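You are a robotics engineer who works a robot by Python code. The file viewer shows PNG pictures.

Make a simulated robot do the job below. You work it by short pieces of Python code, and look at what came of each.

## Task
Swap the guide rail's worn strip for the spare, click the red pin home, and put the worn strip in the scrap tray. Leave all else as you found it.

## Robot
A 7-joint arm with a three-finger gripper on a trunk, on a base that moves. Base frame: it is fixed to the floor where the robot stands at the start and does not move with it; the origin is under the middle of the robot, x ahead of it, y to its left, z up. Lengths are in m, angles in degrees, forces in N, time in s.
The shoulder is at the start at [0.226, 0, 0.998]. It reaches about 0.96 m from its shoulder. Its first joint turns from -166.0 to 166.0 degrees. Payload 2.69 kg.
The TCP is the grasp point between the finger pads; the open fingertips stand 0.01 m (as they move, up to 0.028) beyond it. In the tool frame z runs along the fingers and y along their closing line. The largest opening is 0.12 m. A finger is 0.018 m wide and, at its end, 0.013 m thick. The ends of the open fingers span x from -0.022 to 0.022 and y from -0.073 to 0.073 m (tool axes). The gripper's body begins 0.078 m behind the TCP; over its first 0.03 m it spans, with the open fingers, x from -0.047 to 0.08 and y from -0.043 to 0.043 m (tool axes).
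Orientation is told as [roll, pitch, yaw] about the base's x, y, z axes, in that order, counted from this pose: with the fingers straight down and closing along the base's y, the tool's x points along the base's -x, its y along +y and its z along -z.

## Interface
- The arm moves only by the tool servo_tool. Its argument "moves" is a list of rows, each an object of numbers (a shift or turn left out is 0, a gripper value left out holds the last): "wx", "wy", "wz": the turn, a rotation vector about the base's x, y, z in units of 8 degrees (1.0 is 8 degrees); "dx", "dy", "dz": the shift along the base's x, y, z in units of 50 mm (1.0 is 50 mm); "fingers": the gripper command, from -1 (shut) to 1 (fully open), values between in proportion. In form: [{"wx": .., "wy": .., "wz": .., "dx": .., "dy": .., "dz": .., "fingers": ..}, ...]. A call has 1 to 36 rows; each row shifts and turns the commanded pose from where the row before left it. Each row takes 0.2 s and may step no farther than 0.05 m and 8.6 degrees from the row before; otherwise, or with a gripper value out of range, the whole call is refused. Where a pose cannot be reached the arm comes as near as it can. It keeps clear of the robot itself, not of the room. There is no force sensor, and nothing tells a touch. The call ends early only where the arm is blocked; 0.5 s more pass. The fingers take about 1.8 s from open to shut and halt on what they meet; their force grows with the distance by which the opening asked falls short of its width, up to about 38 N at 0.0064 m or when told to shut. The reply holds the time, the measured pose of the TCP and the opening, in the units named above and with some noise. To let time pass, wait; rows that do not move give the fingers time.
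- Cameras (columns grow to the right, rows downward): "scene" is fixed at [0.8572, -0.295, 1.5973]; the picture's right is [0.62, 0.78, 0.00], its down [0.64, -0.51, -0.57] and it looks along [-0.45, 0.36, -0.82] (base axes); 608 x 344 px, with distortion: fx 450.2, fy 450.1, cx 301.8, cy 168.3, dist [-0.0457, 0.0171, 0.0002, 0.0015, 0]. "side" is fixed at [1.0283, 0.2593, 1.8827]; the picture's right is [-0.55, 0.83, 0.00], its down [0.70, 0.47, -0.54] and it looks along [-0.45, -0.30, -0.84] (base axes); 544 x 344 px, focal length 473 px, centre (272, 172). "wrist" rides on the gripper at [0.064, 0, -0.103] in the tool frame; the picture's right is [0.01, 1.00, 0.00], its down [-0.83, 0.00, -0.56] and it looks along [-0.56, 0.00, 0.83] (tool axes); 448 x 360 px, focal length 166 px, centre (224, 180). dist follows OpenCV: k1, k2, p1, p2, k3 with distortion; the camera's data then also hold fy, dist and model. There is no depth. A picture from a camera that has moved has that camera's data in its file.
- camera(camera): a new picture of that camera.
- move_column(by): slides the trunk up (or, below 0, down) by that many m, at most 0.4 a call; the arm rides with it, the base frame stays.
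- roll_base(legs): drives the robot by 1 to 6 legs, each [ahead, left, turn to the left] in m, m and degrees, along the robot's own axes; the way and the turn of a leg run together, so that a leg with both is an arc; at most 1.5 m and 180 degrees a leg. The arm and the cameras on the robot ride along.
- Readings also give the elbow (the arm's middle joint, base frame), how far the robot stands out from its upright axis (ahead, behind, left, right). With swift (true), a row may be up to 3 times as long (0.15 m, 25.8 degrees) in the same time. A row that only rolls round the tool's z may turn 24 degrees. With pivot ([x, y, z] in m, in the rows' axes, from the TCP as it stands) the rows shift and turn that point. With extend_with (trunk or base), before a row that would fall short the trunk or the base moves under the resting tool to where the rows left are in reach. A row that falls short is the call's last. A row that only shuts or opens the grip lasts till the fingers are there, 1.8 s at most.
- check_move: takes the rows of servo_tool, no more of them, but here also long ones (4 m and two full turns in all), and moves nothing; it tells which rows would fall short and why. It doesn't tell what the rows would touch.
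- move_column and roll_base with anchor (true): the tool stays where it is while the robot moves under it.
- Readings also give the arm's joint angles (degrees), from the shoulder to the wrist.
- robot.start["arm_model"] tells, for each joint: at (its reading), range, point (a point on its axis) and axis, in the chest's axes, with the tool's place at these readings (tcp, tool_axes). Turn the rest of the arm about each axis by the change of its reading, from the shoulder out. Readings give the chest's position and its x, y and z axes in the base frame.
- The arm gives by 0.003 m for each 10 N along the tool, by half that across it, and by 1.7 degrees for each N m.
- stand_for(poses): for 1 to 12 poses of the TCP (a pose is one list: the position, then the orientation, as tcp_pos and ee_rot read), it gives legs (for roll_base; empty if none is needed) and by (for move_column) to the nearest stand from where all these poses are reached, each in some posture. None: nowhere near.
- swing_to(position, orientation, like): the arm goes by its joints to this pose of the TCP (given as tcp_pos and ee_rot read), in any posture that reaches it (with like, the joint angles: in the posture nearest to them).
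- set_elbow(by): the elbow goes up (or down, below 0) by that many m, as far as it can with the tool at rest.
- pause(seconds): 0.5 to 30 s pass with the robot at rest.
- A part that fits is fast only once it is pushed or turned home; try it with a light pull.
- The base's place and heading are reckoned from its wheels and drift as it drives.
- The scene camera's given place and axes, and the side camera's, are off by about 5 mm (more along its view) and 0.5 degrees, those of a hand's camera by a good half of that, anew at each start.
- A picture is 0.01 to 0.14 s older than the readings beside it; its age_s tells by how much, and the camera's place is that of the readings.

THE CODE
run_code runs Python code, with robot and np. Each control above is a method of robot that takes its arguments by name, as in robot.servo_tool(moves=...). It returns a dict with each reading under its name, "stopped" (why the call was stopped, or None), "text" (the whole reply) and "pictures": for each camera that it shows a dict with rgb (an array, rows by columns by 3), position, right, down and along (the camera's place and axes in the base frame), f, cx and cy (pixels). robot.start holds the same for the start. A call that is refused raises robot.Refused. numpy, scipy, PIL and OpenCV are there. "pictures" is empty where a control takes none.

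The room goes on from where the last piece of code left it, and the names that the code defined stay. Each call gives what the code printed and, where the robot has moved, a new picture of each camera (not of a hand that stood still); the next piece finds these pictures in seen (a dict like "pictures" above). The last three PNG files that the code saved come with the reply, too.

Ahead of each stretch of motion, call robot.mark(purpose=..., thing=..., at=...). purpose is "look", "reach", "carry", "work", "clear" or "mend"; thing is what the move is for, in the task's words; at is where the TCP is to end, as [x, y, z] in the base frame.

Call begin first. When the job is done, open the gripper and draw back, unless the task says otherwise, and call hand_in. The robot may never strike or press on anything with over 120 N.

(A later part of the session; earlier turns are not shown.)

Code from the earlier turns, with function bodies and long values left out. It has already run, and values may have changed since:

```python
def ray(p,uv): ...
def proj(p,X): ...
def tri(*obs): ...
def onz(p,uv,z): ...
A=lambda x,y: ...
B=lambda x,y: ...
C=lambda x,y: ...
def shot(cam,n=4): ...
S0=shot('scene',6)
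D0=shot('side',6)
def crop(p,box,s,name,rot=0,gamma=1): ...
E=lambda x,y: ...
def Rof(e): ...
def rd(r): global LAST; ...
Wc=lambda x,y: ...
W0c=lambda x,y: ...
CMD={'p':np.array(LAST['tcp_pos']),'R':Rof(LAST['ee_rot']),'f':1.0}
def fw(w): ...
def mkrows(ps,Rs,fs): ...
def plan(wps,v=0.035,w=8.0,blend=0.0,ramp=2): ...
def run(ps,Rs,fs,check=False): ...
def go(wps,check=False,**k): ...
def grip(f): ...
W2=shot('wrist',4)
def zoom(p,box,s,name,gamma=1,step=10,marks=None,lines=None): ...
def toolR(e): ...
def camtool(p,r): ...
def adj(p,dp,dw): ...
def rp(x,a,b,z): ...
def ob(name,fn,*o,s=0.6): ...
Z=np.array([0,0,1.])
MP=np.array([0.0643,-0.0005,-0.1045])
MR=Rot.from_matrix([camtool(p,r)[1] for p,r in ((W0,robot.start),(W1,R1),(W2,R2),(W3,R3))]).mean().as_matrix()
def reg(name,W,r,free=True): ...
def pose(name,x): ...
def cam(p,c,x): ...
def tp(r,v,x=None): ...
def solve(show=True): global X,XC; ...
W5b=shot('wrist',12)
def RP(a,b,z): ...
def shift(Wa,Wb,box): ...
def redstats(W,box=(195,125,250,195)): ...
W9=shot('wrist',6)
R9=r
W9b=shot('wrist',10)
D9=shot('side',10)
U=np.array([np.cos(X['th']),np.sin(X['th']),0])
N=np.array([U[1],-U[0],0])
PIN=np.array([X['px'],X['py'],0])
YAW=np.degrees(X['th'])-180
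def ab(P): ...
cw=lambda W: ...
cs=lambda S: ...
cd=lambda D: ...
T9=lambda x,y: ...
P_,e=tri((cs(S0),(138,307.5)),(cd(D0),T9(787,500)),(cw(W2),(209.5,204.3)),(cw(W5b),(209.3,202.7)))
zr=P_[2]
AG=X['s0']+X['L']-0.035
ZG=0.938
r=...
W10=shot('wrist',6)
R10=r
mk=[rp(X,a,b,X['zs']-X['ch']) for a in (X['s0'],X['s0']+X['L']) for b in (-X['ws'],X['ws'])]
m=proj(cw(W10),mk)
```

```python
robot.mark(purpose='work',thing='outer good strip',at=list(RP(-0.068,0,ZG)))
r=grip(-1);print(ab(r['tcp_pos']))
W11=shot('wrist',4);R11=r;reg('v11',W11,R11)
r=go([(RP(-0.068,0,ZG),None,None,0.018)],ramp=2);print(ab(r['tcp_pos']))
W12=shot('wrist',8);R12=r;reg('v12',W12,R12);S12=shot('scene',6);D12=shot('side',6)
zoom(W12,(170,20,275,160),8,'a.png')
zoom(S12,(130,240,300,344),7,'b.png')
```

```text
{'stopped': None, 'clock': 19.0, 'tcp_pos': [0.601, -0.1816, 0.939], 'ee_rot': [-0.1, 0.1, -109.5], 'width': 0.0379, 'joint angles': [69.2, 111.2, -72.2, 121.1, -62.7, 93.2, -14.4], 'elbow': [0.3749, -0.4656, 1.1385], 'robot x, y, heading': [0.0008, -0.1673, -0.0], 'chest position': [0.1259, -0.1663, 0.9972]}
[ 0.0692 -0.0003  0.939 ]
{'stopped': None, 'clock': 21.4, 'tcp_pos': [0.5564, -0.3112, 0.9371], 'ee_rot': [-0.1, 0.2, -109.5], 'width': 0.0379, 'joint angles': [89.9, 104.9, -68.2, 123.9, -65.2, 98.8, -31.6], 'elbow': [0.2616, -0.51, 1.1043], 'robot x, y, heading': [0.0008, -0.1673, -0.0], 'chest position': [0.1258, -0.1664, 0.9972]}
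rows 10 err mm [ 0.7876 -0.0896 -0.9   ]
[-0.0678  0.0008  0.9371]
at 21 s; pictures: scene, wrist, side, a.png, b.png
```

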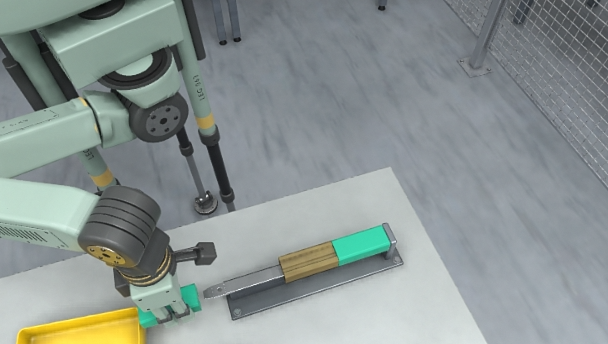

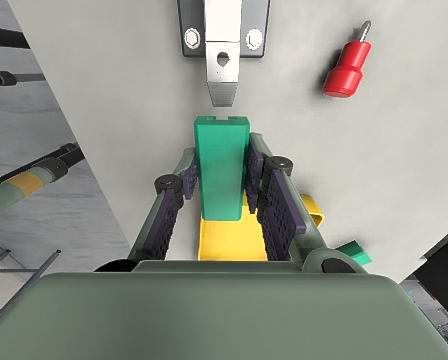

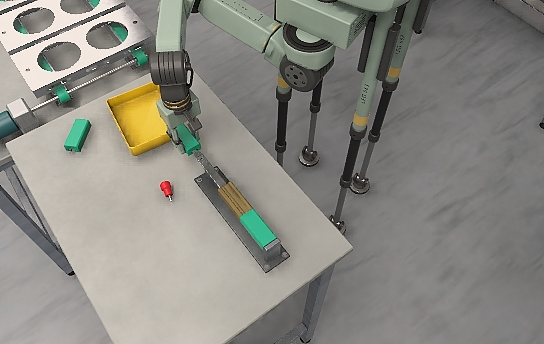

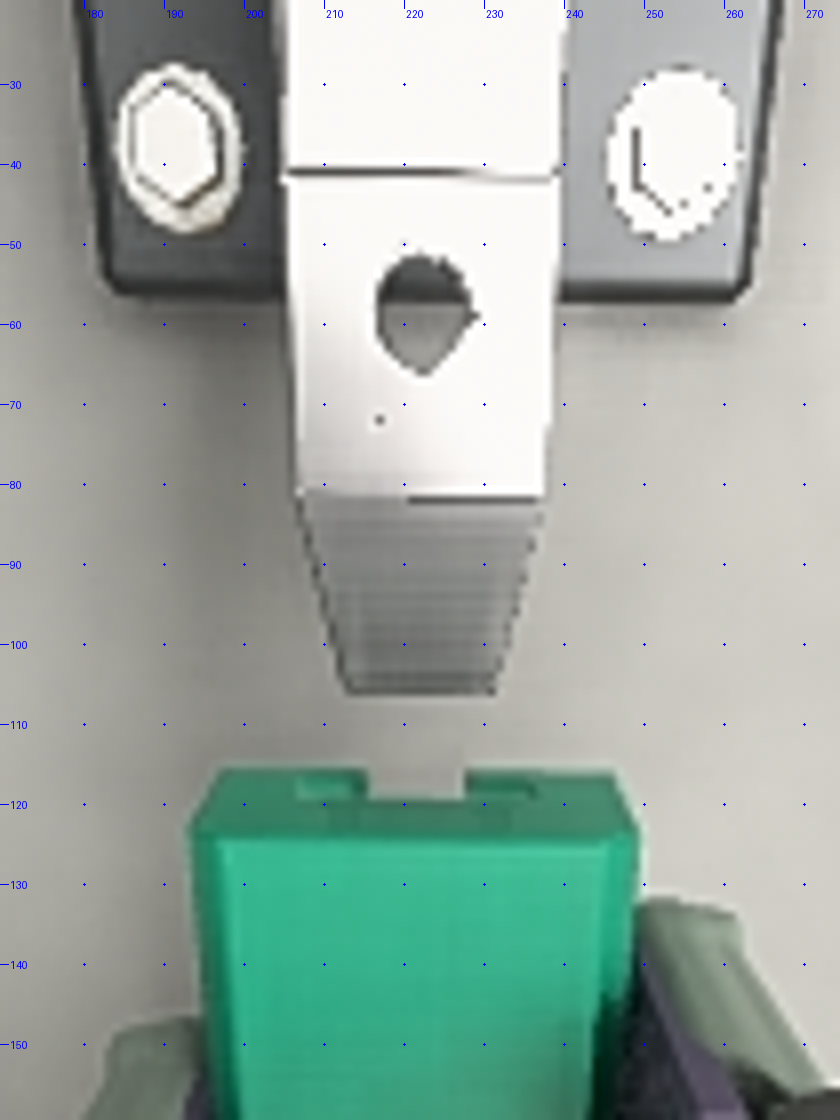

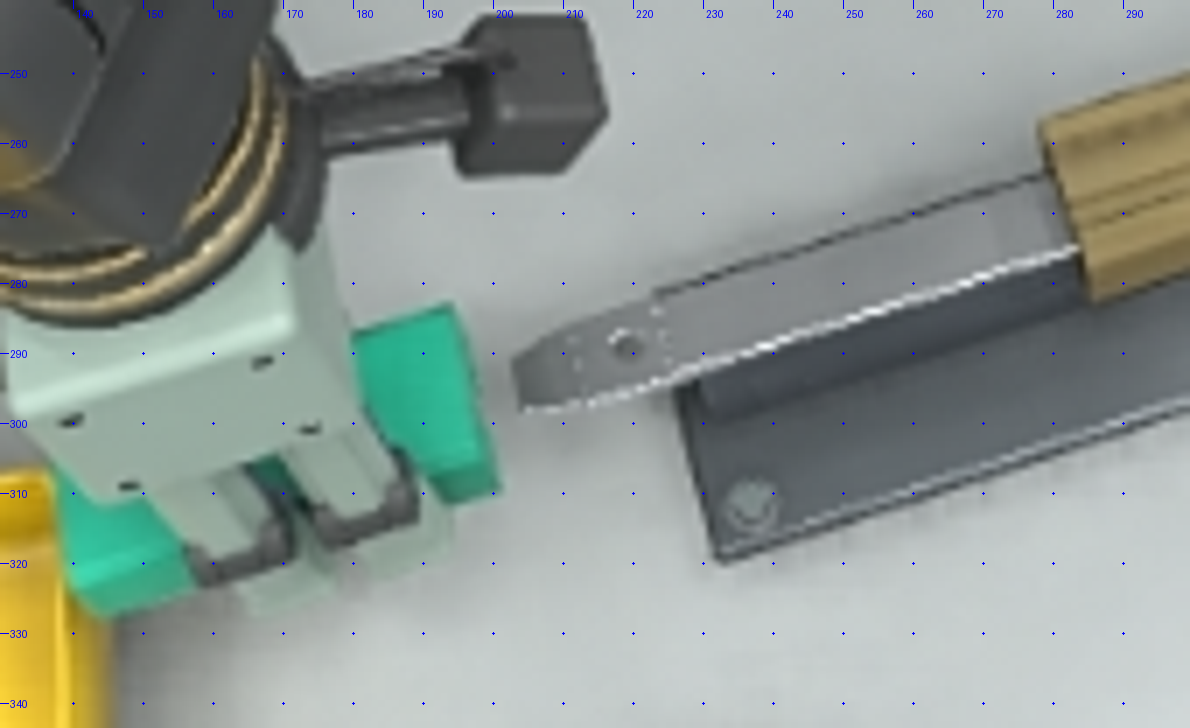

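```python
G1P=RP(-0.068,0.055,0.8897)
robot.mark(purpose='carry',thing='outer good strip',at=list(G1P))
r=go([(RP(-0.068,0.04,0.925),None,None,0.022),(RP(-0.068,0.055,0.902),None,None,0.018),(G1P,None,None,0.007)],blend=0.6);print(ab(r['tcp_pos']))
W13=shot('wrist',6);R13=r;reg('v13',W13,R13)
zoom(W13,(60,0,345,230),4,'a.png')
```

```text
{'stopped': None, 'clock': 23.2, 'tcp_pos': [0.607, -0.3288, 0.8906], 'ee_rot': [-0.1, 0.1, -109.5], 'width': 0.0379, 'joint angles': [84.1, 102.0, -77.1, 117.4, -73.2, 95.6, -34.9], 'elbow': [0.2953, -0.5104, 1.0807], 'robot x, y, heading': [0.0008, -0.1673, -0.0], 'chest position': [0.1259, -0.1663, 0.9972]}
rows 8 err mm [-0.4768  0.6158  0.9   ]
[-0.0676  0.0543  0.8906]
at 23 s; pictures: scene, wrist, side, a.png
```

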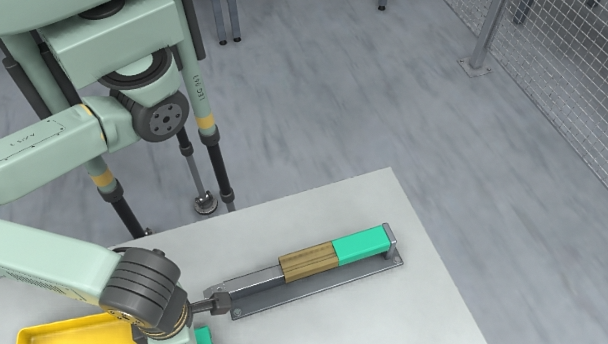

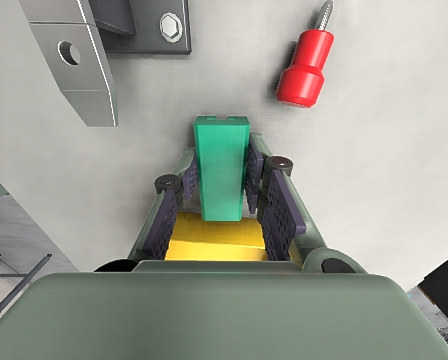

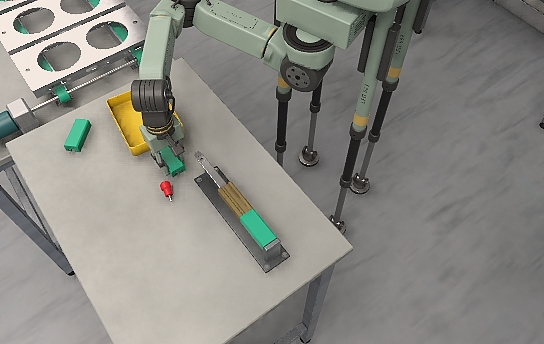

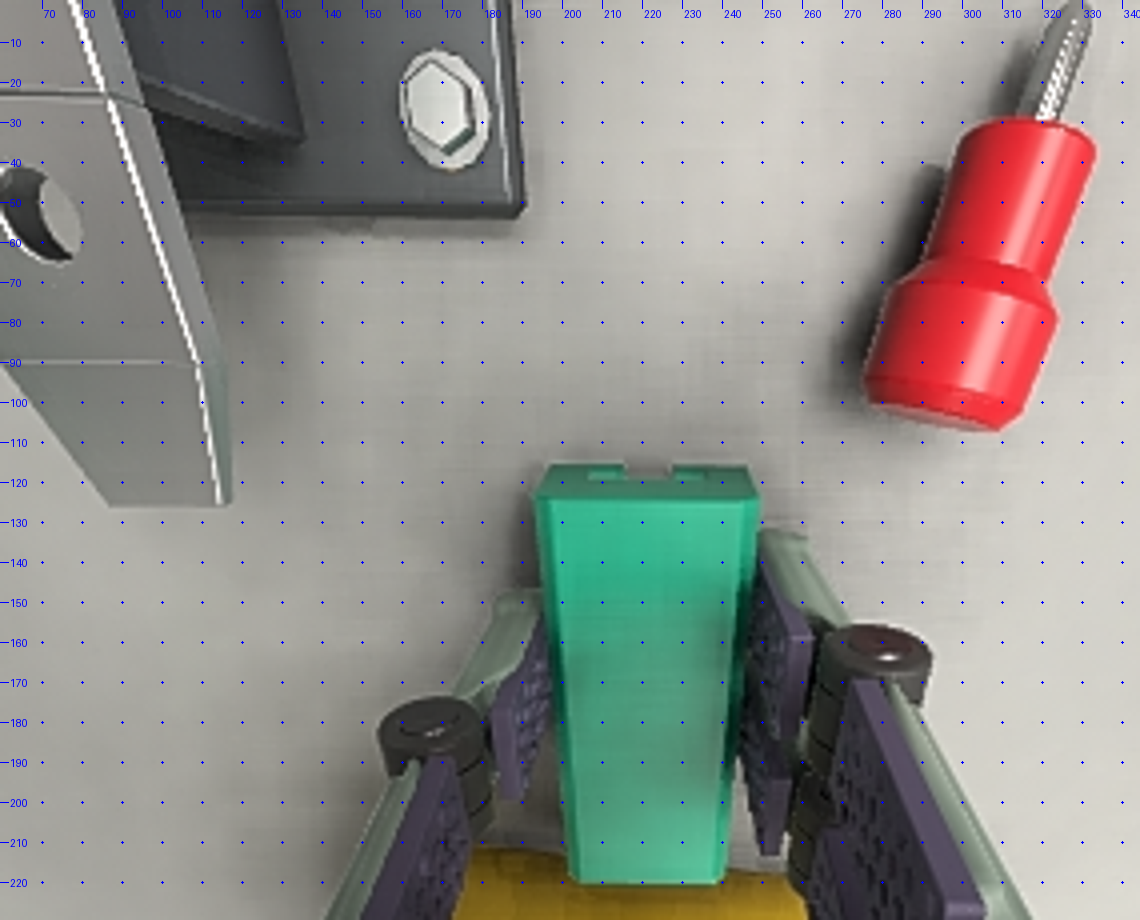

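```python
robot.mark(purpose='clear',thing='outer good strip',at=list(G1P))
r=grip(fw(0.056));W14=shot('wrist',6);R14=r;reg('v14',W14,R14)
AW=AG+X['L']
robot.mark(purpose='reach',thing='worn strip',at=list(RP(AW,0,ZG)))
r=go([(RP(-0.066,0.055,0.935),None,None,0.03),(RP(-0.01,0.035,0.975),None,None,0.04),(RP(AW-0.03,0.0,0.982),None,fw(0.058),0.045),(RP(AW,0,0.968),None,None,0.025),(RP(AW,0,ZG),None,None,0.018)],blend=0.6);print(ab(r['tcp_pos']))
W15=shot('wrist',6);R15=r;reg('v15',W15,R15)
mk=[rp(X,a+X['L'],b,X['zs']-X['ch']) for a in (X['s0'],X['s0']+X['L']) for b in (-X['ws'],X['ws'])]
m=proj(cw(W15),mk);print(m)
zoom(W15,(140,0,305,250),4.4,'a.png',marks=m)
zoom(W13,(185,105,260,135),14,'b.png',step=5)
zoom(W14,(185,105,260,135),14,'c.png',step=5)
```

```text
{'stopped': None, 'clock': 23.9, 'tcp_pos': [0.607, -0.3288, 0.8906], 'ee_rot': [-0.1, 0.1, -109.5], 'width': 0.0563, 'joint angles': [84.1, 102.0, -77.1, 117.4, -73.3, 95.6, -35.0], 'elbow': [0.2953, -0.5104, 1.0807], 'robot x, y, heading': [0.0008, -0.1673, -0.0], 'chest position': [0.1259, -0.1663, 0.9973]}
{'stopped': None, 'clock': 26.7, 'tcp_pos': [0.6284, -0.0964, 0.9367], 'ee_rot': [-0.1, 0.4, -109.5], 'width': 0.0574, 'joint angles': [52.8, 108.7, -74.0, 115.3, -66.0, 95.3, -4.1], 'elbow': [0.4574, -0.4133, 1.1234], 'robot x, y, heading': [0.0008, -0.1673, -0.0], 'chest position': [0.1258, -0.1647, 0.9991]}
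rows 12 err mm [-2.3171  1.9177 -1.3   ]
[ 0.1587 -0.0028  0.9367]
[[204.4338 218.8474]
 [243.8356 219.1706]
 [196.6762 121.5442]
 [254.1856 122.1123]]
at 27 s; pictures: scene, wrist, side, a.png, b.png, c.png
```

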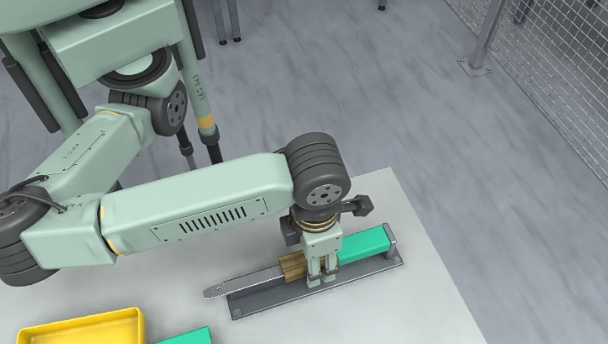

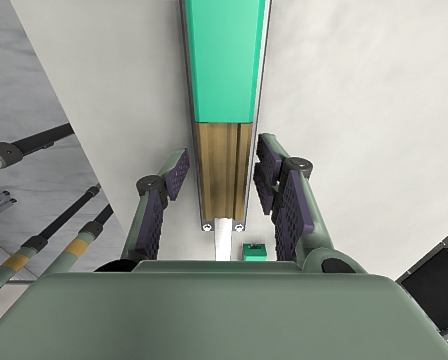

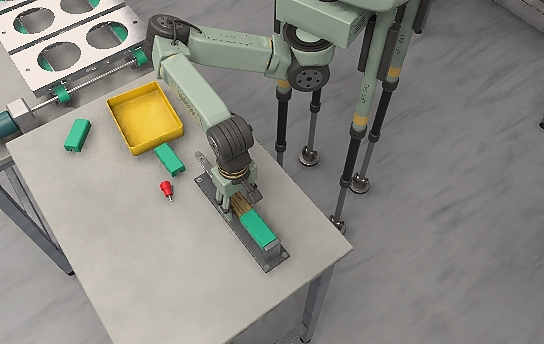

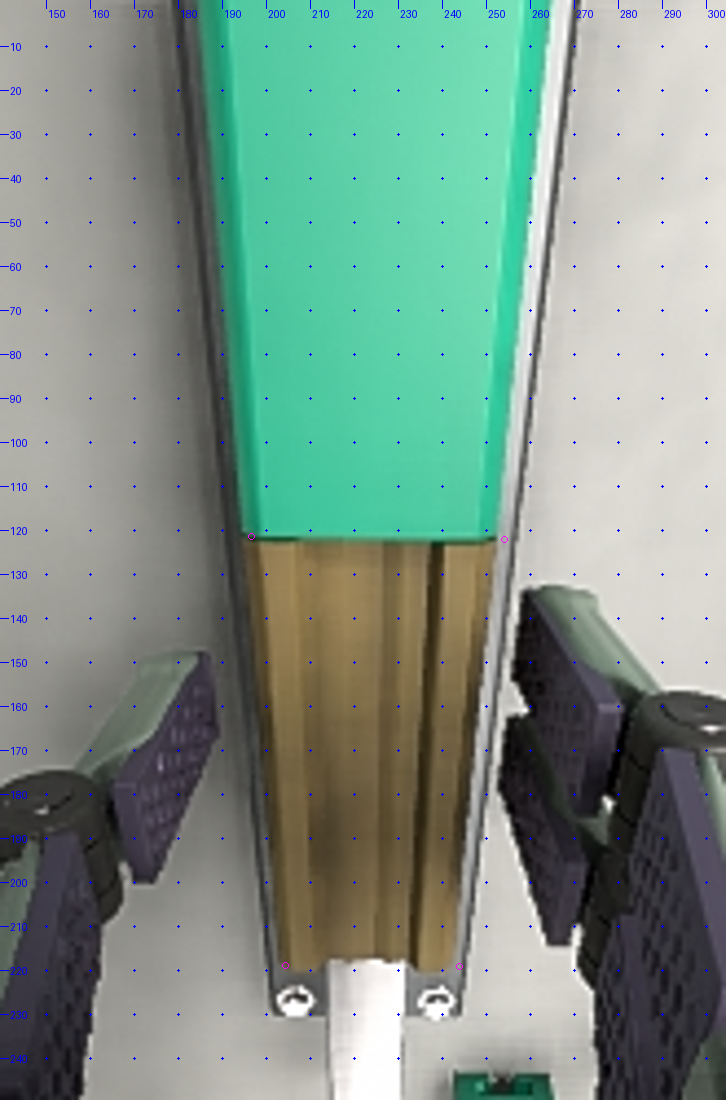

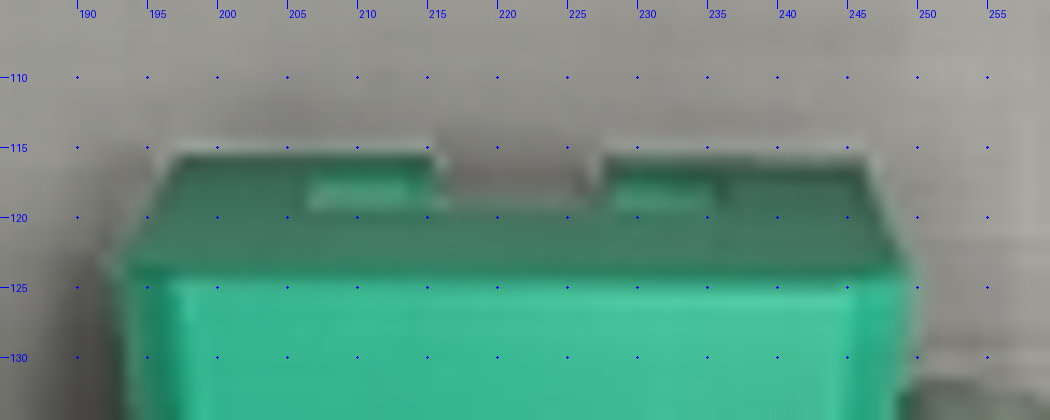

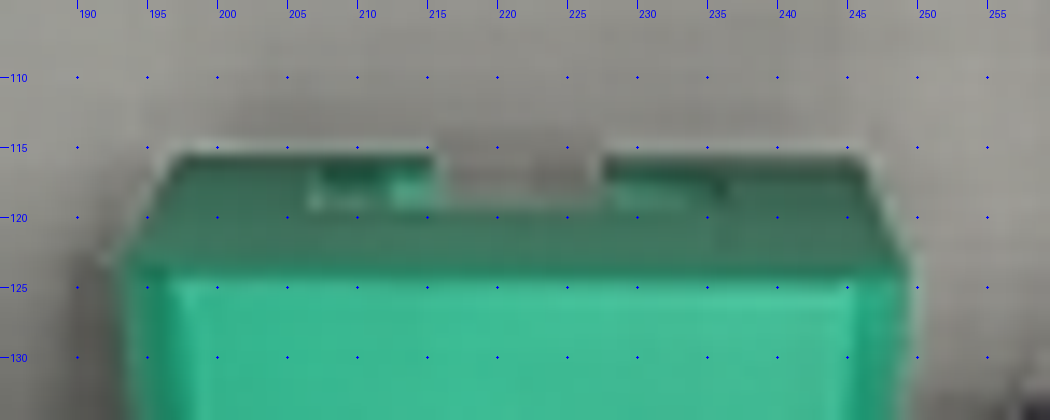

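```python
def tcp_from(W):
    T=np.stack([W['right'],W['down'],W['along']],1)@MR.T
    return W['position']-T@MP
Wn=shot('wrist',4)
print(ab(tcp_from(W15)),ab(tcp_from(Wn)),ab(R15['tcp_pos']))
for W,r_ in ((W10,R10),(W11,R11),(W12,R12),(W13,R13),(W14,R14)): print(ab(tcp_from(W)),ab(r_['tcp_pos']))
def edges(W,v0,v1,u0=170,u1=275):
    a=W['rgb'][v0:v1,u0:u1].mean(0);g=(a[:,1]-a[:,0])/(a[:,1]+a[:,0]+1)
    m=np.clip((g-0.03)/(np.median(g[g>0.1])*0.9-0.03),0,1);us=np.arange(u0,u1);c=int((m*us).sum()/m.sum())
    l=c-m[:c-u0].sum()-0.5;r=c+m[c-u0:].sum()-0.5
    return np.round([l,r,(l+r)/2,r-l],2)
for W in (W15,Wn): print(edges(W,2,8),edges(W,110,116))
for W in (W10,W11,W12,W13,W14): print(edges(W,126,131),edges(W,208,214))
```

```text
[ 0.1559 -0.0026  0.9378] [ 0.1559 -0.0026  0.9378] [ 0.1587 -0.0028  0.9367]
[0.0681 0.0005 0.9399] [ 0.0692 -0.0004  0.939 ]
[0.0681 0.0006 0.94  ] [ 0.0692 -0.0003  0.939 ]
[-0.0687 -0.0011  0.9391] [-0.0678  0.0008  0.9371]
[-0.0675  0.0549  0.89  ] [-0.0676  0.0543  0.8906]
[-0.0676  0.055   0.8899] [-0.0676  0.0543  0.8906]
[184.35 263.59 223.97  79.24] [193.32 253.23 223.28  59.9 ]
[184.35 263.53 223.94  79.19] [193.33 253.28 223.31  59.95]
[192.85 249.4  221.13  56.55] [201.18 241.36 221.27  40.18]
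[192.65 249.44 221.05  56.79] [201.25 241.47 221.36  40.22]
[193.65 249.15 221.4   55.51] [201.21 241.08 221.14  39.87]
[193.29 249.34 221.31  56.04] [200.94 241.81 221.38  40.87]
[193.42 249.32 221.37  55.89] [200.85 241.78 221.31  40.93]
at 27 s; pictures: none, as the robot has not moved
```

```python
robot.mark(purpose='work',thing='worn strip',at=list(RP(-0.075,0,ZG)))
rows=mkrows([RP(AW,0.0007,ZG)],[CMD['R']],[-1])+[dict(fingers=-1)]
r=robot.servo_tool(moves=rows);CMD.update(p=RP(AW,0.0007,ZG),f=-1);rd(r);print(ab(r['tcp_pos']))
if 0.033<r['width']<0.041:
    r=go([(RP(-0.08,0,ZG),None,None,0.021)],ramp=2);print(ab(r['tcp_pos']))
    W16=shot('wrist',4);R16=r;reg('v16',W16,R16)
    zoom(W16,(170,20,275,160),6,'a.png')
```

```text
{'stopped': None, 'clock': 28.3, 'tcp_pos': [0.6304, -0.0965, 0.9386], 'ee_rot': [0.1, 0.1, -109.5], 'width': 0.0378, 'joint angles': [52.7, 108.9, -74.1, 115.3, -66.2, 95.3, -4.0], 'elbow': [0.4598, -0.4106, 1.1234], 'robot x, y, heading': [0.0008, -0.1673, -0.0], 'chest position': [0.1258, -0.1647, 0.9991]}
[ 0.1593 -0.0009  0.9386]
{'stopped': None, 'clock': 31.6, 'tcp_pos': [0.5529, -0.3221, 0.9375], 'ee_rot': [0.1, 0.1, -109.5], 'width': 0.0378, 'joint angles': [91.5, 104.2, -68.3, 124.0, -65.8, 99.0, -33.3], 'elbow': [0.2503, -0.5088, 1.0994], 'robot x, y, heading': [0.0008, -0.1673, -0.0], 'chest position': [0.1259, -0.1655, 1.0002]}
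rows 14 err mm [ 1.2815  0.3262 -0.5   ]
[-0.0793  0.0011  0.9375]
at 32 s; pictures: scene, wrist, side, a.png
```

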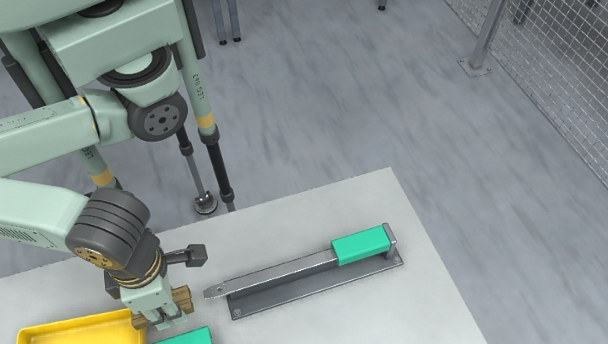

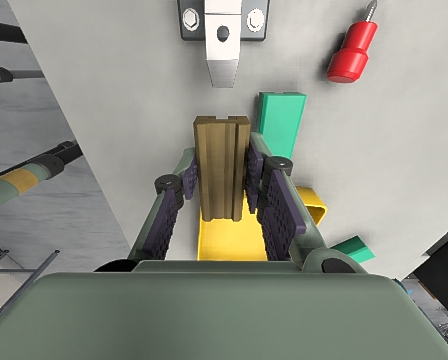

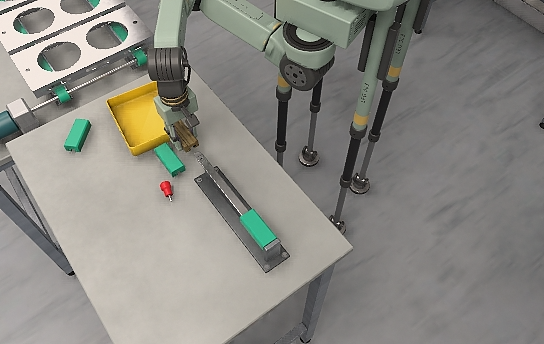

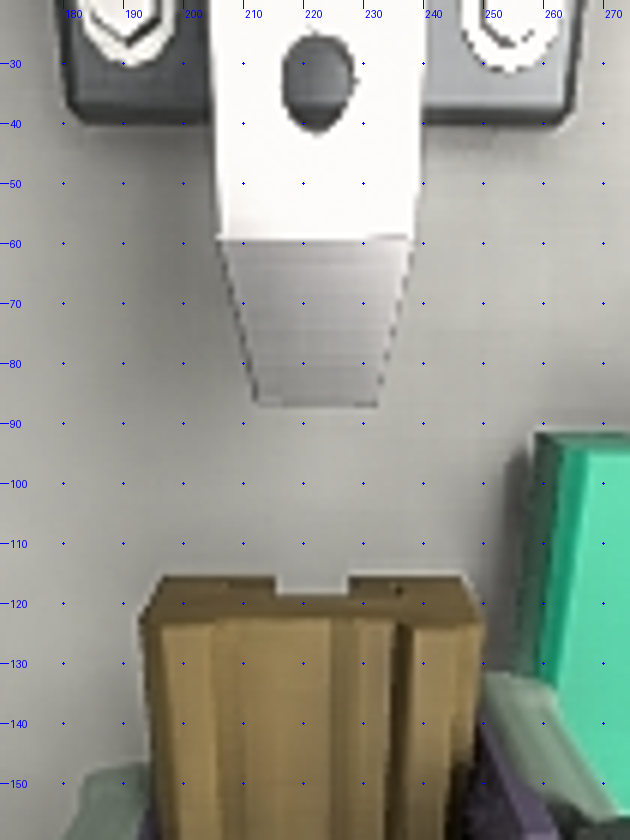

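```python
TR=RP(-0.221,0.04,0.8925)
wp=[(RP(-0.15,0.015,0.948),[0,0,YAW-3],None,0.035),(RP(-0.218,0.039,0.945),[0,0,YAW-6.5],None,0.035),(RP(-0.221,0.04,0.905),None,None,0.022),(TR,None,None,0.008)]
go(wp,blend=0.6,check=True)
robot.mark(purpose='carry',thing='worn strip',at=list(TR))
r=go(wp,blend=0.6);print(ab(r['tcp_pos']))
W17=shot('wrist',4);R17=r;reg('v17',W17,R17)
```

```text
10 every row is in reach
{'stopped': None, 'clock': 33.9, 'tcp_pos': [0.5431, -0.467, 0.8929], 'ee_rot': [0.0, 0.3, -115.7], 'width': 0.0378, 'joint angles': [102.1, 100.9, -77.2, 112.8, -74.7, 97.2, -51.1], 'elbow': [0.1869, -0.518, 1.0729], 'robot x, y, heading': [0.0008, -0.1673, -0.0], 'chest position': [0.1266, -0.1653, 0.9969]}
rows 10 err mm [0.6903 1.7006 0.4   ]
[-0.2192  0.0401  0.8929]
at 34 s; pictures: scene, wrist, side
```

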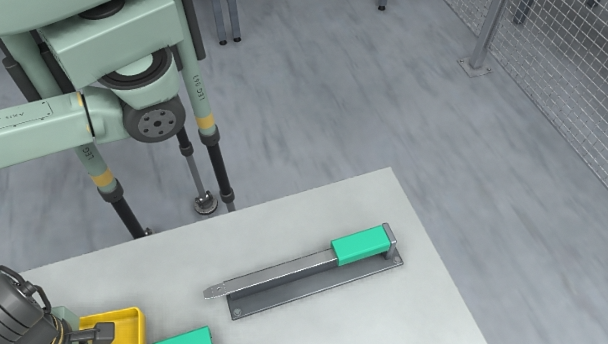

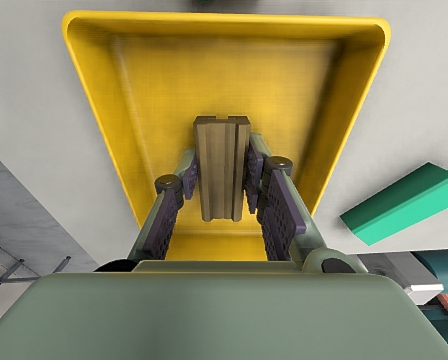

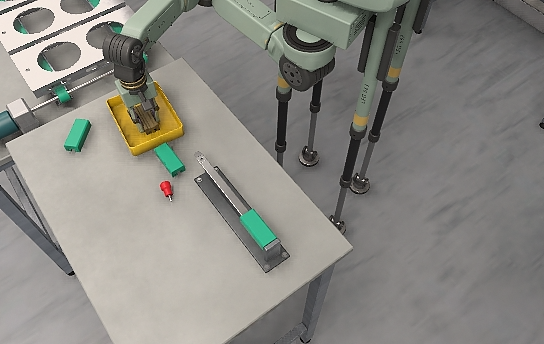

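```python
robot.mark(purpose='clear',thing='worn strip',at=list(TR))
r=grip(fw(0.056));W18=shot('wrist',3)
SP=np.array([0.690,-0.585,0.935])
wp=[(RP(-0.221,0.04,0.95),None,None,0.028),(np.array([0.66,-0.56,0.955]),[0,0,-146],fw(0.06),0.04),(SP,[0,0,-151.7],fw(0.064),0.025)]
go(wp,blend=0.6,check=True)
robot.mark(purpose='reach',thing='spare strip',at=list(SP))
r=go(wp,blend=0.6)
W19=shot('wrist',6);R19=r;reg('v19',W19,R19)
zoom(W19,(170,80,280,215),7,'a.png')
zoom(W17,(185,105,260,135),14,'b.png',step=5)
zoom(W18,(185,105,260,135),14,'c.png',step=5)
```

```text
{'stopped': None, 'clock': 34.7, 'tcp_pos': [0.5431, -0.467, 0.8929], 'ee_rot': [0.0, 0.3, -115.7], 'width': 0.0563, 'joint angles': [102.0, 100.9, -77.2, 112.8, -74.8, 97.2, -51.1], 'elbow': [0.1869, -0.518, 1.0729], 'robot x, y, heading': [0.0008, -0.1673, -0.0], 'chest position': [0.1266, -0.1653, 0.9969]}
10 every row is in reach
{'stopped': None, 'clock': 37.4, 'tcp_pos': [0.6907, -0.5829, 0.9356], 'ee_rot': [-0.1, -0.1, -151.8], 'width': 0.0632, 'joint angles': [75.4, 106.2, -86.6, 63.7, -77.0, 100.2, -38.0], 'elbow': [0.3488, -0.491, 1.0987], 'robot x, y, heading': [0.0008, -0.1673, -0.0], 'chest position': [0.1265, -0.1653, 0.9969]}
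rows 10 err mm [0.7 2.1 0.6]
at 37 s; pictures: scene, wrist, side, a.png, b.png, c.png
```

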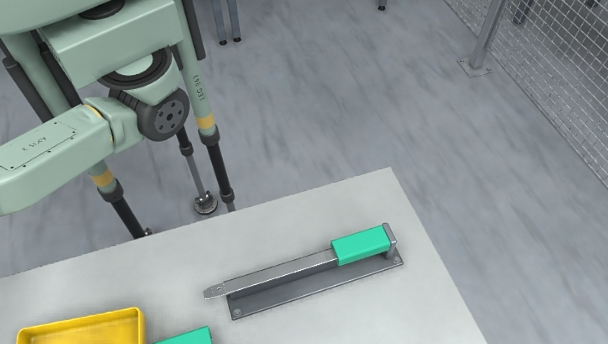

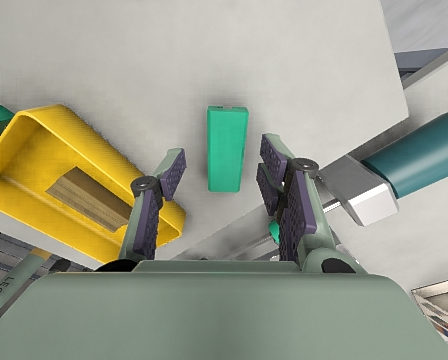

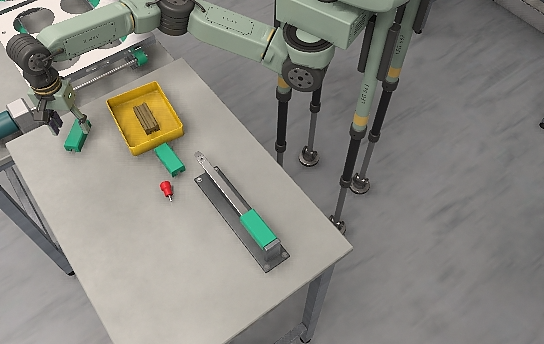

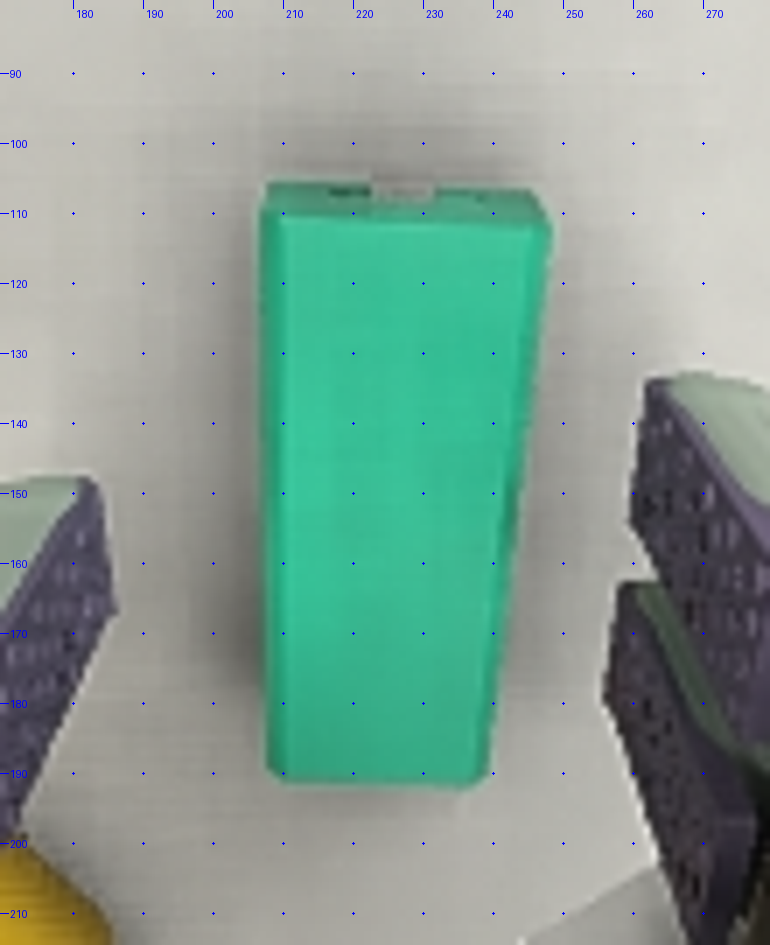

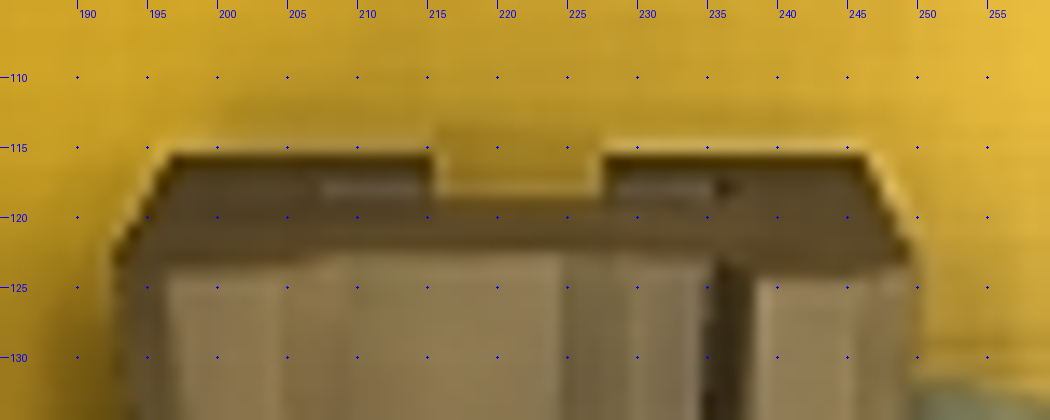

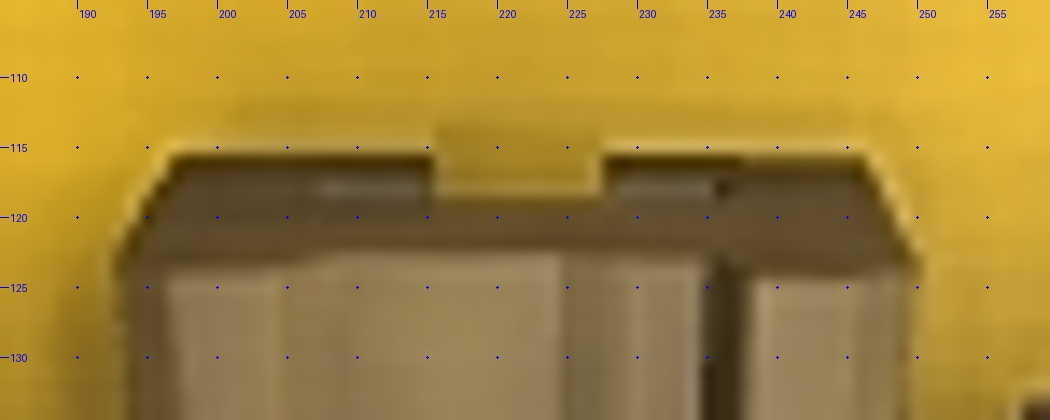

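```python
zc=X['zt']+X['zs']-X['ch']-X['zb']
def strip_pose(W,q,z):
    c=[onz(cw(W),p,z) for p in q];fr=(c[0]+c[1])/2;re=(c[2]+c[3])/2;d=(fr-re);L=np.linalg.norm(d);d/=L
    print('len',L,'w',np.linalg.norm(c[0]-c[1]),np.linalg.norm(c[2]-c[3]),'yaw',np.degrees(np.arctan2(d[1],d[0]))-180)
    return fr,d
fr,d=strip_pose(W19,[(206.6,109.3),(248.3,111.3),(207.8,189.5),(239.2,190.3)],zc)
fr0,d0=strip_pose(W14,[(193.2,123.0),(249.3,123.5),(201.5,218.3),(241.2,218.6)],zc)
t,T=pose('v14',X);print('G1 front in tool',T.T@(fr0-t))
t,T=pose('v19',X);print('spare front in tool',T.T@(fr-t))
off=(fr-0.0335*d)-t;off[2]=0
SPG=CMD['p']+off;SPG[2]=0.8897;ys=np.degrees(np.arctan2(d[1],d[0]))-180
print(SPG,ys)
robot.mark(purpose='reach',thing='spare strip',at=list(SPG))
r=go([(SPG+Z*0.025,[0,0,ys],fw(0.056),0.018),(SPG,None,None,0.014)],blend=0.5)
W20=shot('wrist',6);R20=r;reg('v20',W20,R20)
print(edges(W20,126,131),edges(W20,208,214));print(edges(W14,126,131),edges(W14,208,214))
zoom(W20,(185,105,260,135),14,'b.png',step=5)
```

```text
len 0.08967110959562015 w 0.03741364396714658 0.037644311211741895 yaw -153.71943008433254
len 0.09004330918308774 w 0.03731407041958074 0.03838432026855995 yaw -109.42070293115009
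G1 front in tool [ 0.0335 -0.      0.0103]
spare front in tool [0.0329 0.005  0.0558]
[ 0.6911 -0.5887  0.8897] -153.71943008433254
{'stopped': None, 'clock': 38.8, 'tcp_pos': [0.6937, -0.5884, 0.8899], 'ee_rot': [0.0, -0.1, -153.7], 'width': 0.0562, 'joint angles': [75.9, 102.8, -88.7, 65.8, -78.9, 96.5, -35.6], 'elbow': [0.3487, -0.4947, 1.0788], 'robot x, y, heading': [0.0008, -0.1673, -0.0], 'chest position': [0.1266, -0.1653, 0.9969]}
rows 5 err mm [2.5977 0.3012 0.2   ]
[192.26 247.65 219.95  55.39] [200.66 240.25 220.45  39.59]
[193.42 249.32 221.37  55.89] [200.85 241.78 221.31  40.93]
at 39 s; pictures: scene, wrist, side, b.png
```

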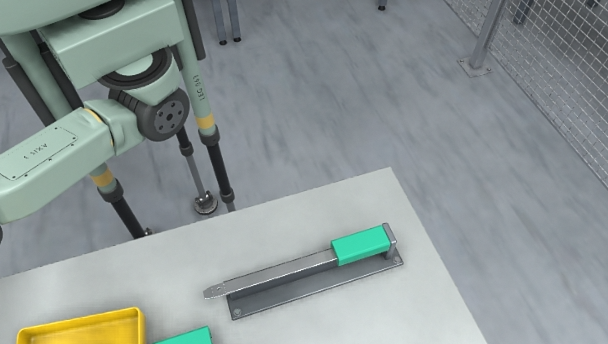

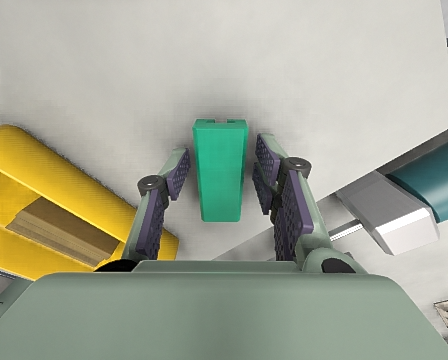

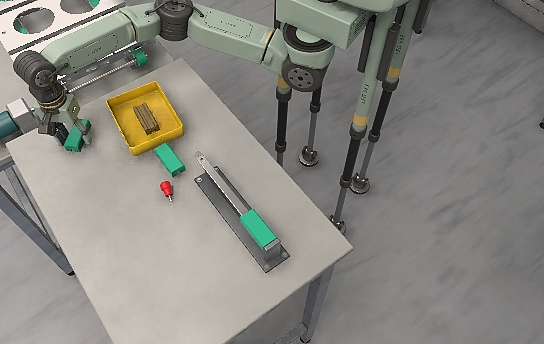

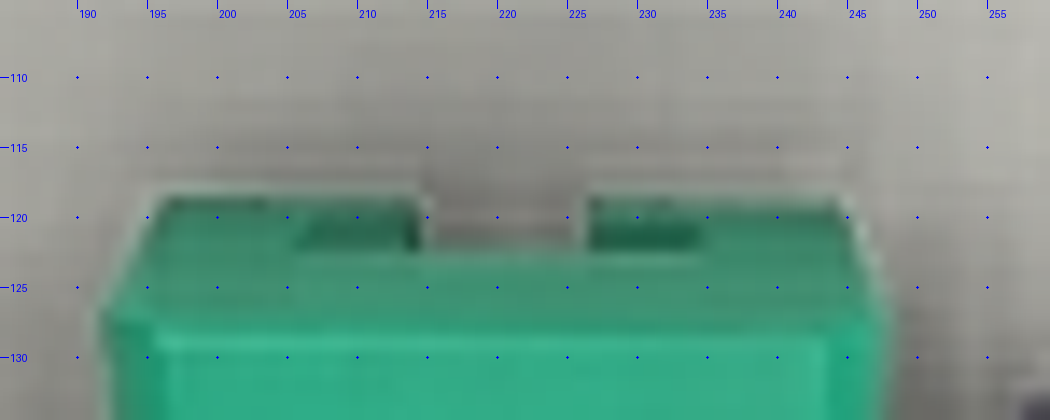

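```python
PRE=RP(-0.066,0.0,0.938)
robot.mark(purpose='carry',thing='spare strip',at=list(PRE))
r=grip(-1);W21=shot('wrist',4);R21=r
if 0.033<r['width']<0.041:
    wp=[(SPG+Z*0.05+np.array([-0.005,0.008,0]),None,None,0.025),(RP(-0.2,0.09,0.965),[0,0,-128],None,0.042),(RP(-0.115,0.004,0.946),[0,0,YAW],None,0.038),(RP(-0.09,0,0.938),None,None,0.02),(PRE,None,None,0.014)]
    r=go(wp,blend=0.6);print(ab(r['tcp_pos']))
    W22=shot('wrist',8);R22=r;reg('v22',W22,R22);S22=shot('scene',6);D22=shot('side',6)
    zoom(W22,(170,20,275,160),8,'a.png')
    zoom(S22,(130,240,300,344),7,'b.png')
    print(edges(W22,131,136),edges(W22,208,214));print(edges(W12,131,136),edges(W12,208,214))
```

```text
{'stopped': None, 'clock': 39.7, 'tcp_pos': [0.6936, -0.5885, 0.8899], 'ee_rot': [0.0, 0.1, -153.6], 'width': 0.0379, 'joint angles': [76.1, 102.7, -88.6, 65.8, -78.7, 96.4, -35.7], 'elbow': [0.3459, -0.4976, 1.0798], 'robot x, y, heading': [0.0008, -0.1673, -0.0], 'chest position': [0.1266, -0.1653, 0.9969]}
{'stopped': None, 'clock': 42.9, 'tcp_pos': [0.5574, -0.3088, 0.9381], 'ee_rot': [-0.1, 0.0, -109.7], 'width': 0.0379, 'joint angles': [90.6, 108.2, -69.7, 123.9, -63.5, 95.7, -32.3], 'elbow': [0.2544, -0.5029, 1.122], 'robot x, y, heading': [0.0008, -0.1673, -0.0], 'chest position': [0.1266, -0.1647, 0.998]}
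rows 14 err mm [1.1219 0.4244 0.1   ]
[-0.0652  0.0009  0.9381]
[194.16 263.51 228.84  69.36] [200.88 241.11 220.99  40.23]
[194.11 249.31 221.71  55.19] [201.21 241.08 221.14  39.87]
at 43 s; pictures: scene, wrist, side, a.png, b.png
```

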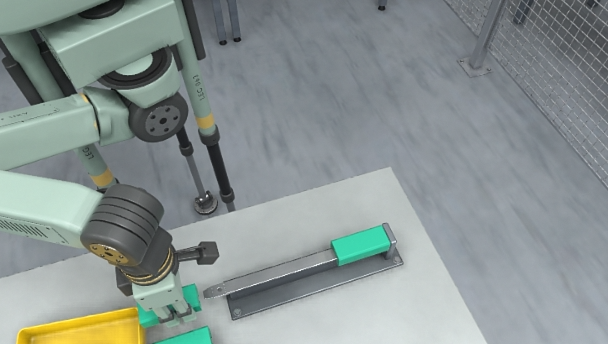

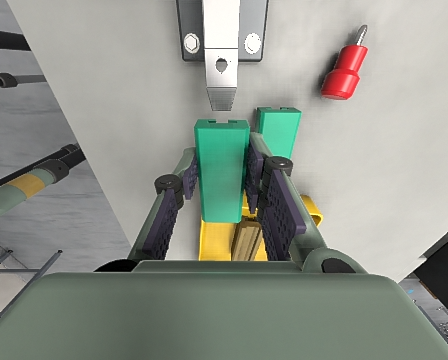

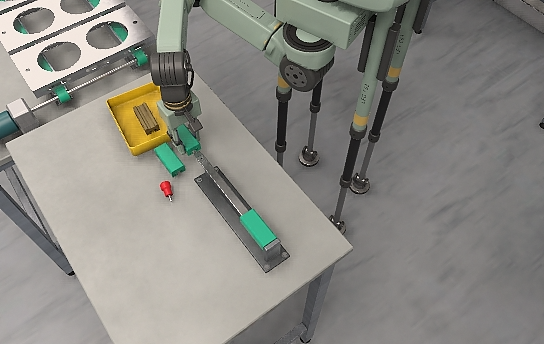

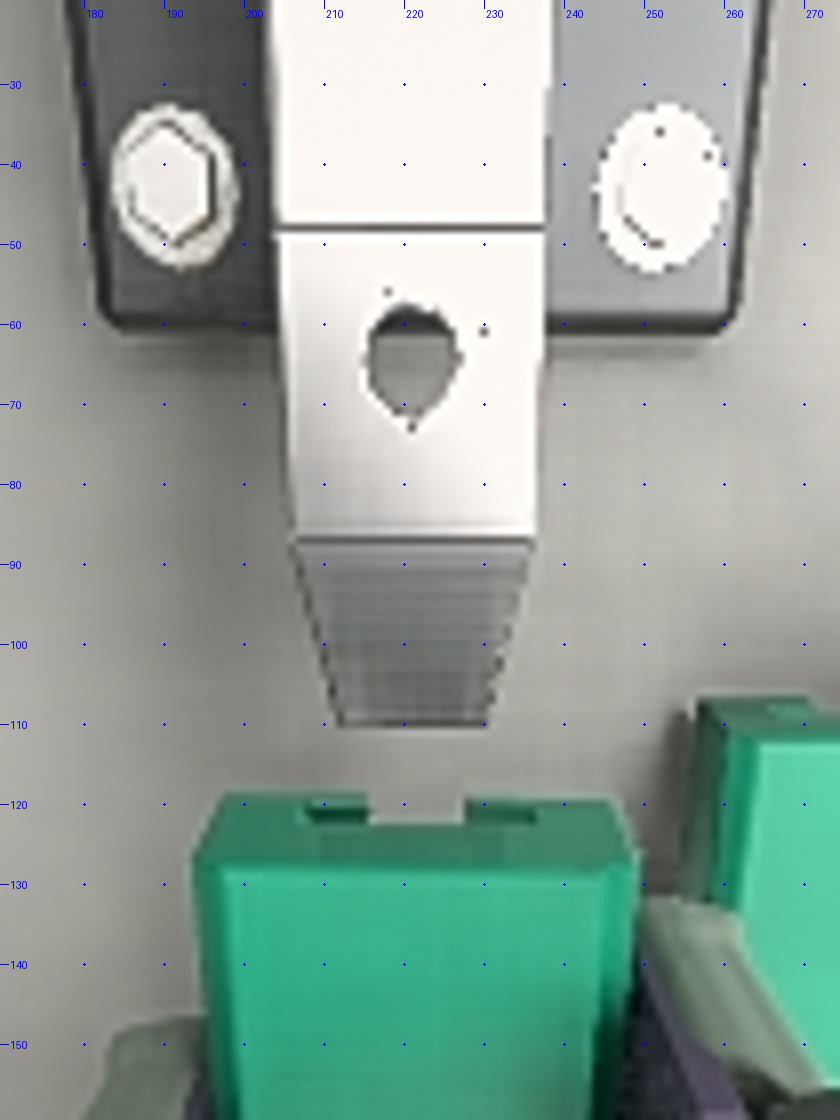

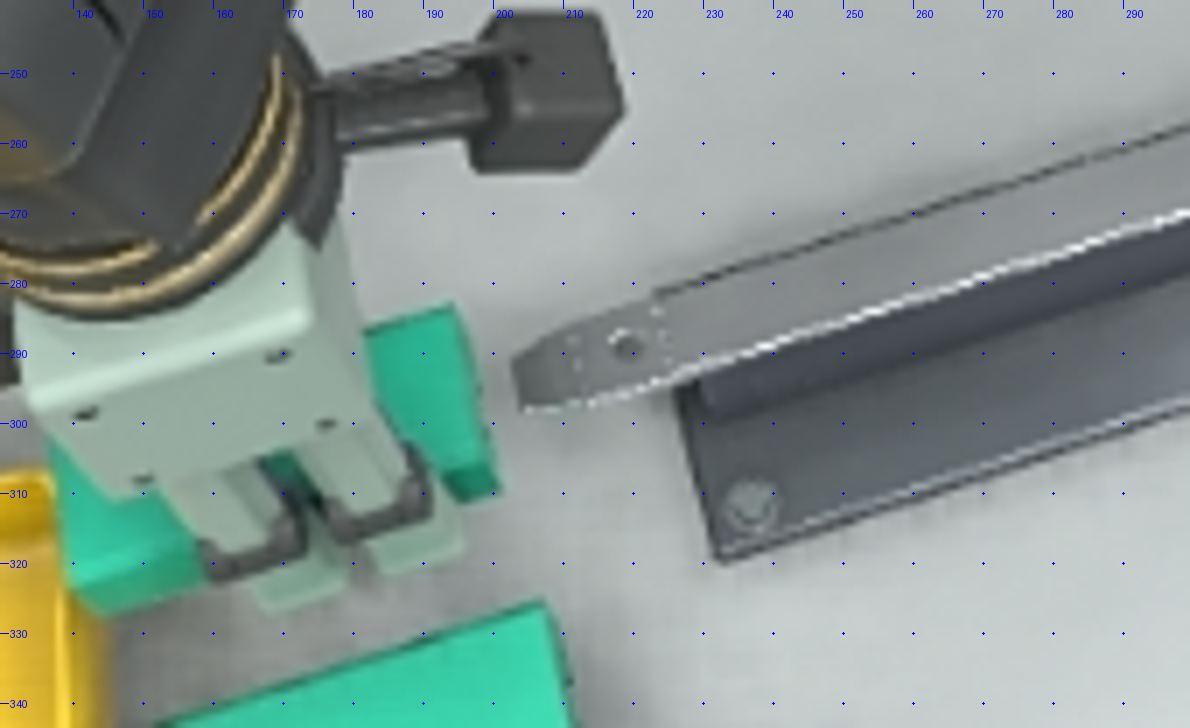

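```python
robot.mark(purpose='work',thing='spare strip',at=list(RP(0.1615,0,ZG)))
r=go([(RP(-0.055,-0.0004,ZG),None,None,0.007),(RP(-0.02,-0.0003,ZG),None,None,0.008)],ramp=1);print(ab(r['tcp_pos']))
W23=shot('wrist',4);R23=r;reg('v23',W23,R23)
zoom(W23,(170,60,275,230),6,'a.png')
```

```text
{'stopped': None, 'clock': 44.8, 'tcp_pos': [0.5724, -0.2646, 0.9395], 'ee_rot': [0.0, 0.2, -109.6], 'width': 0.0379, 'joint angles': [84.3, 110.3, -70.5, 123.9, -62.3, 93.7, -26.1], 'elbow': [0.2915, -0.4952, 1.1322], 'robot x, y, heading': [0.0008, -0.1673, -0.0], 'chest position': [0.1264, -0.1648, 0.9981]}
rows 7 err mm [1.0948 1.1471 1.5   ]
[-0.0186  0.0004  0.9395]
at 45 s; pictures: scene, wrist, side, a.png
```

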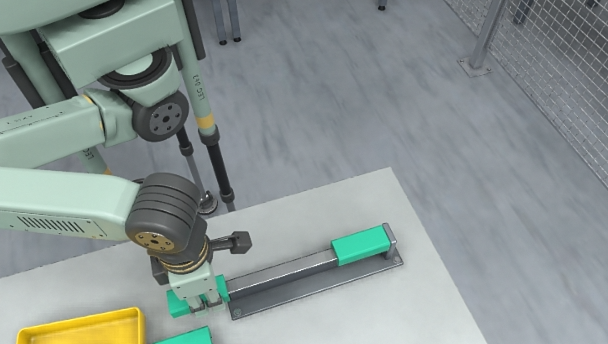

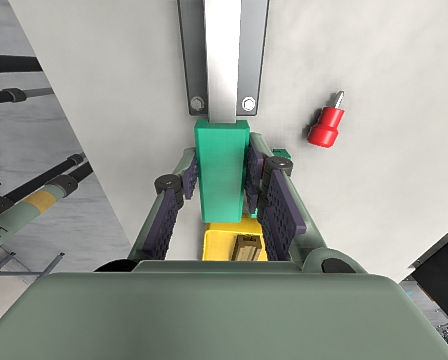

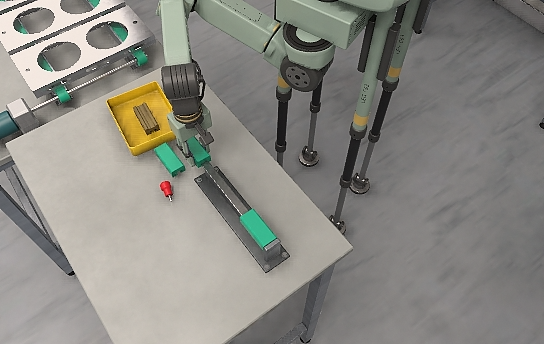

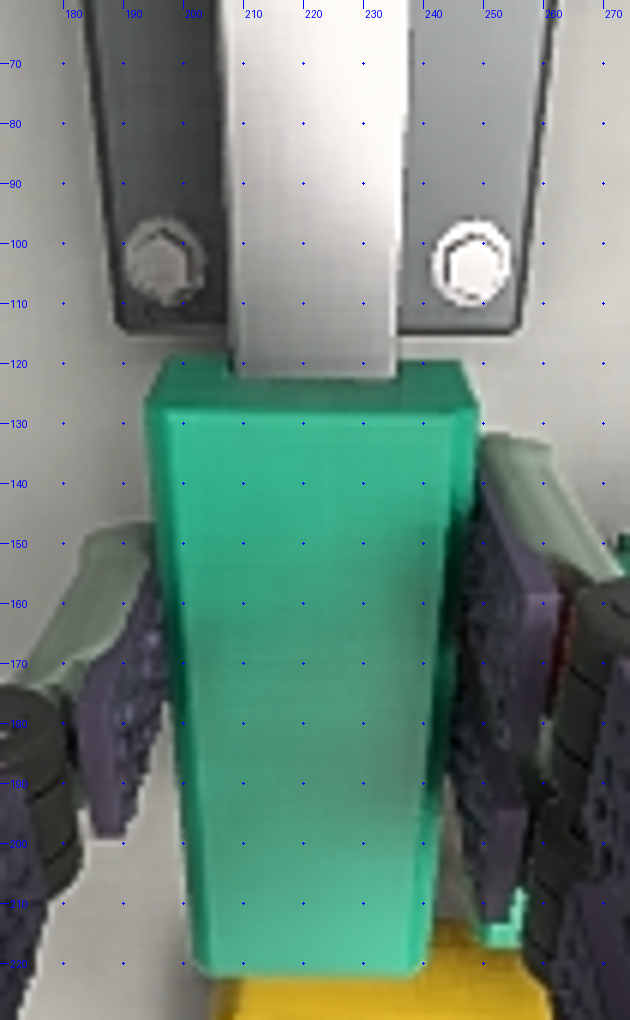

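```python
r=go([(RP(0.148,0.0005,ZG),None,None,0.021),(RP(0.162,0.0005,ZG),None,None,0.007)],ramp=2,blend=0.5);print(ab(r['tcp_pos']))
W24=shot('wrist',4);R24=r;reg('v24',W24,R24);S24=shot('scene',4)
zoom(W24,(170,60,275,230),6,'a.png')
zoom(S24,(290,210,420,300),8,'b.png')
```

```text
{'stopped': None, 'clock': 47.6, 'tcp_pos': [0.6329, -0.095, 0.9394], 'ee_rot': [-0.1, 0.1, -109.6], 'width': 0.0379, 'joint angles': [52.8, 111.7, -75.7, 114.5, -64.3, 93.1, -5.1], 'elbow': [0.4541, -0.405, 1.1394], 'robot x, y, heading': [0.0007, -0.1673, -0.0], 'chest position': [0.1265, -0.1647, 0.998]}
rows 13 err mm [ 0.2662 -0.6105  1.4   ]
[0.1615 0.001  0.9394]
at 48 s; pictures: scene, wrist, side, a.png, b.png
```

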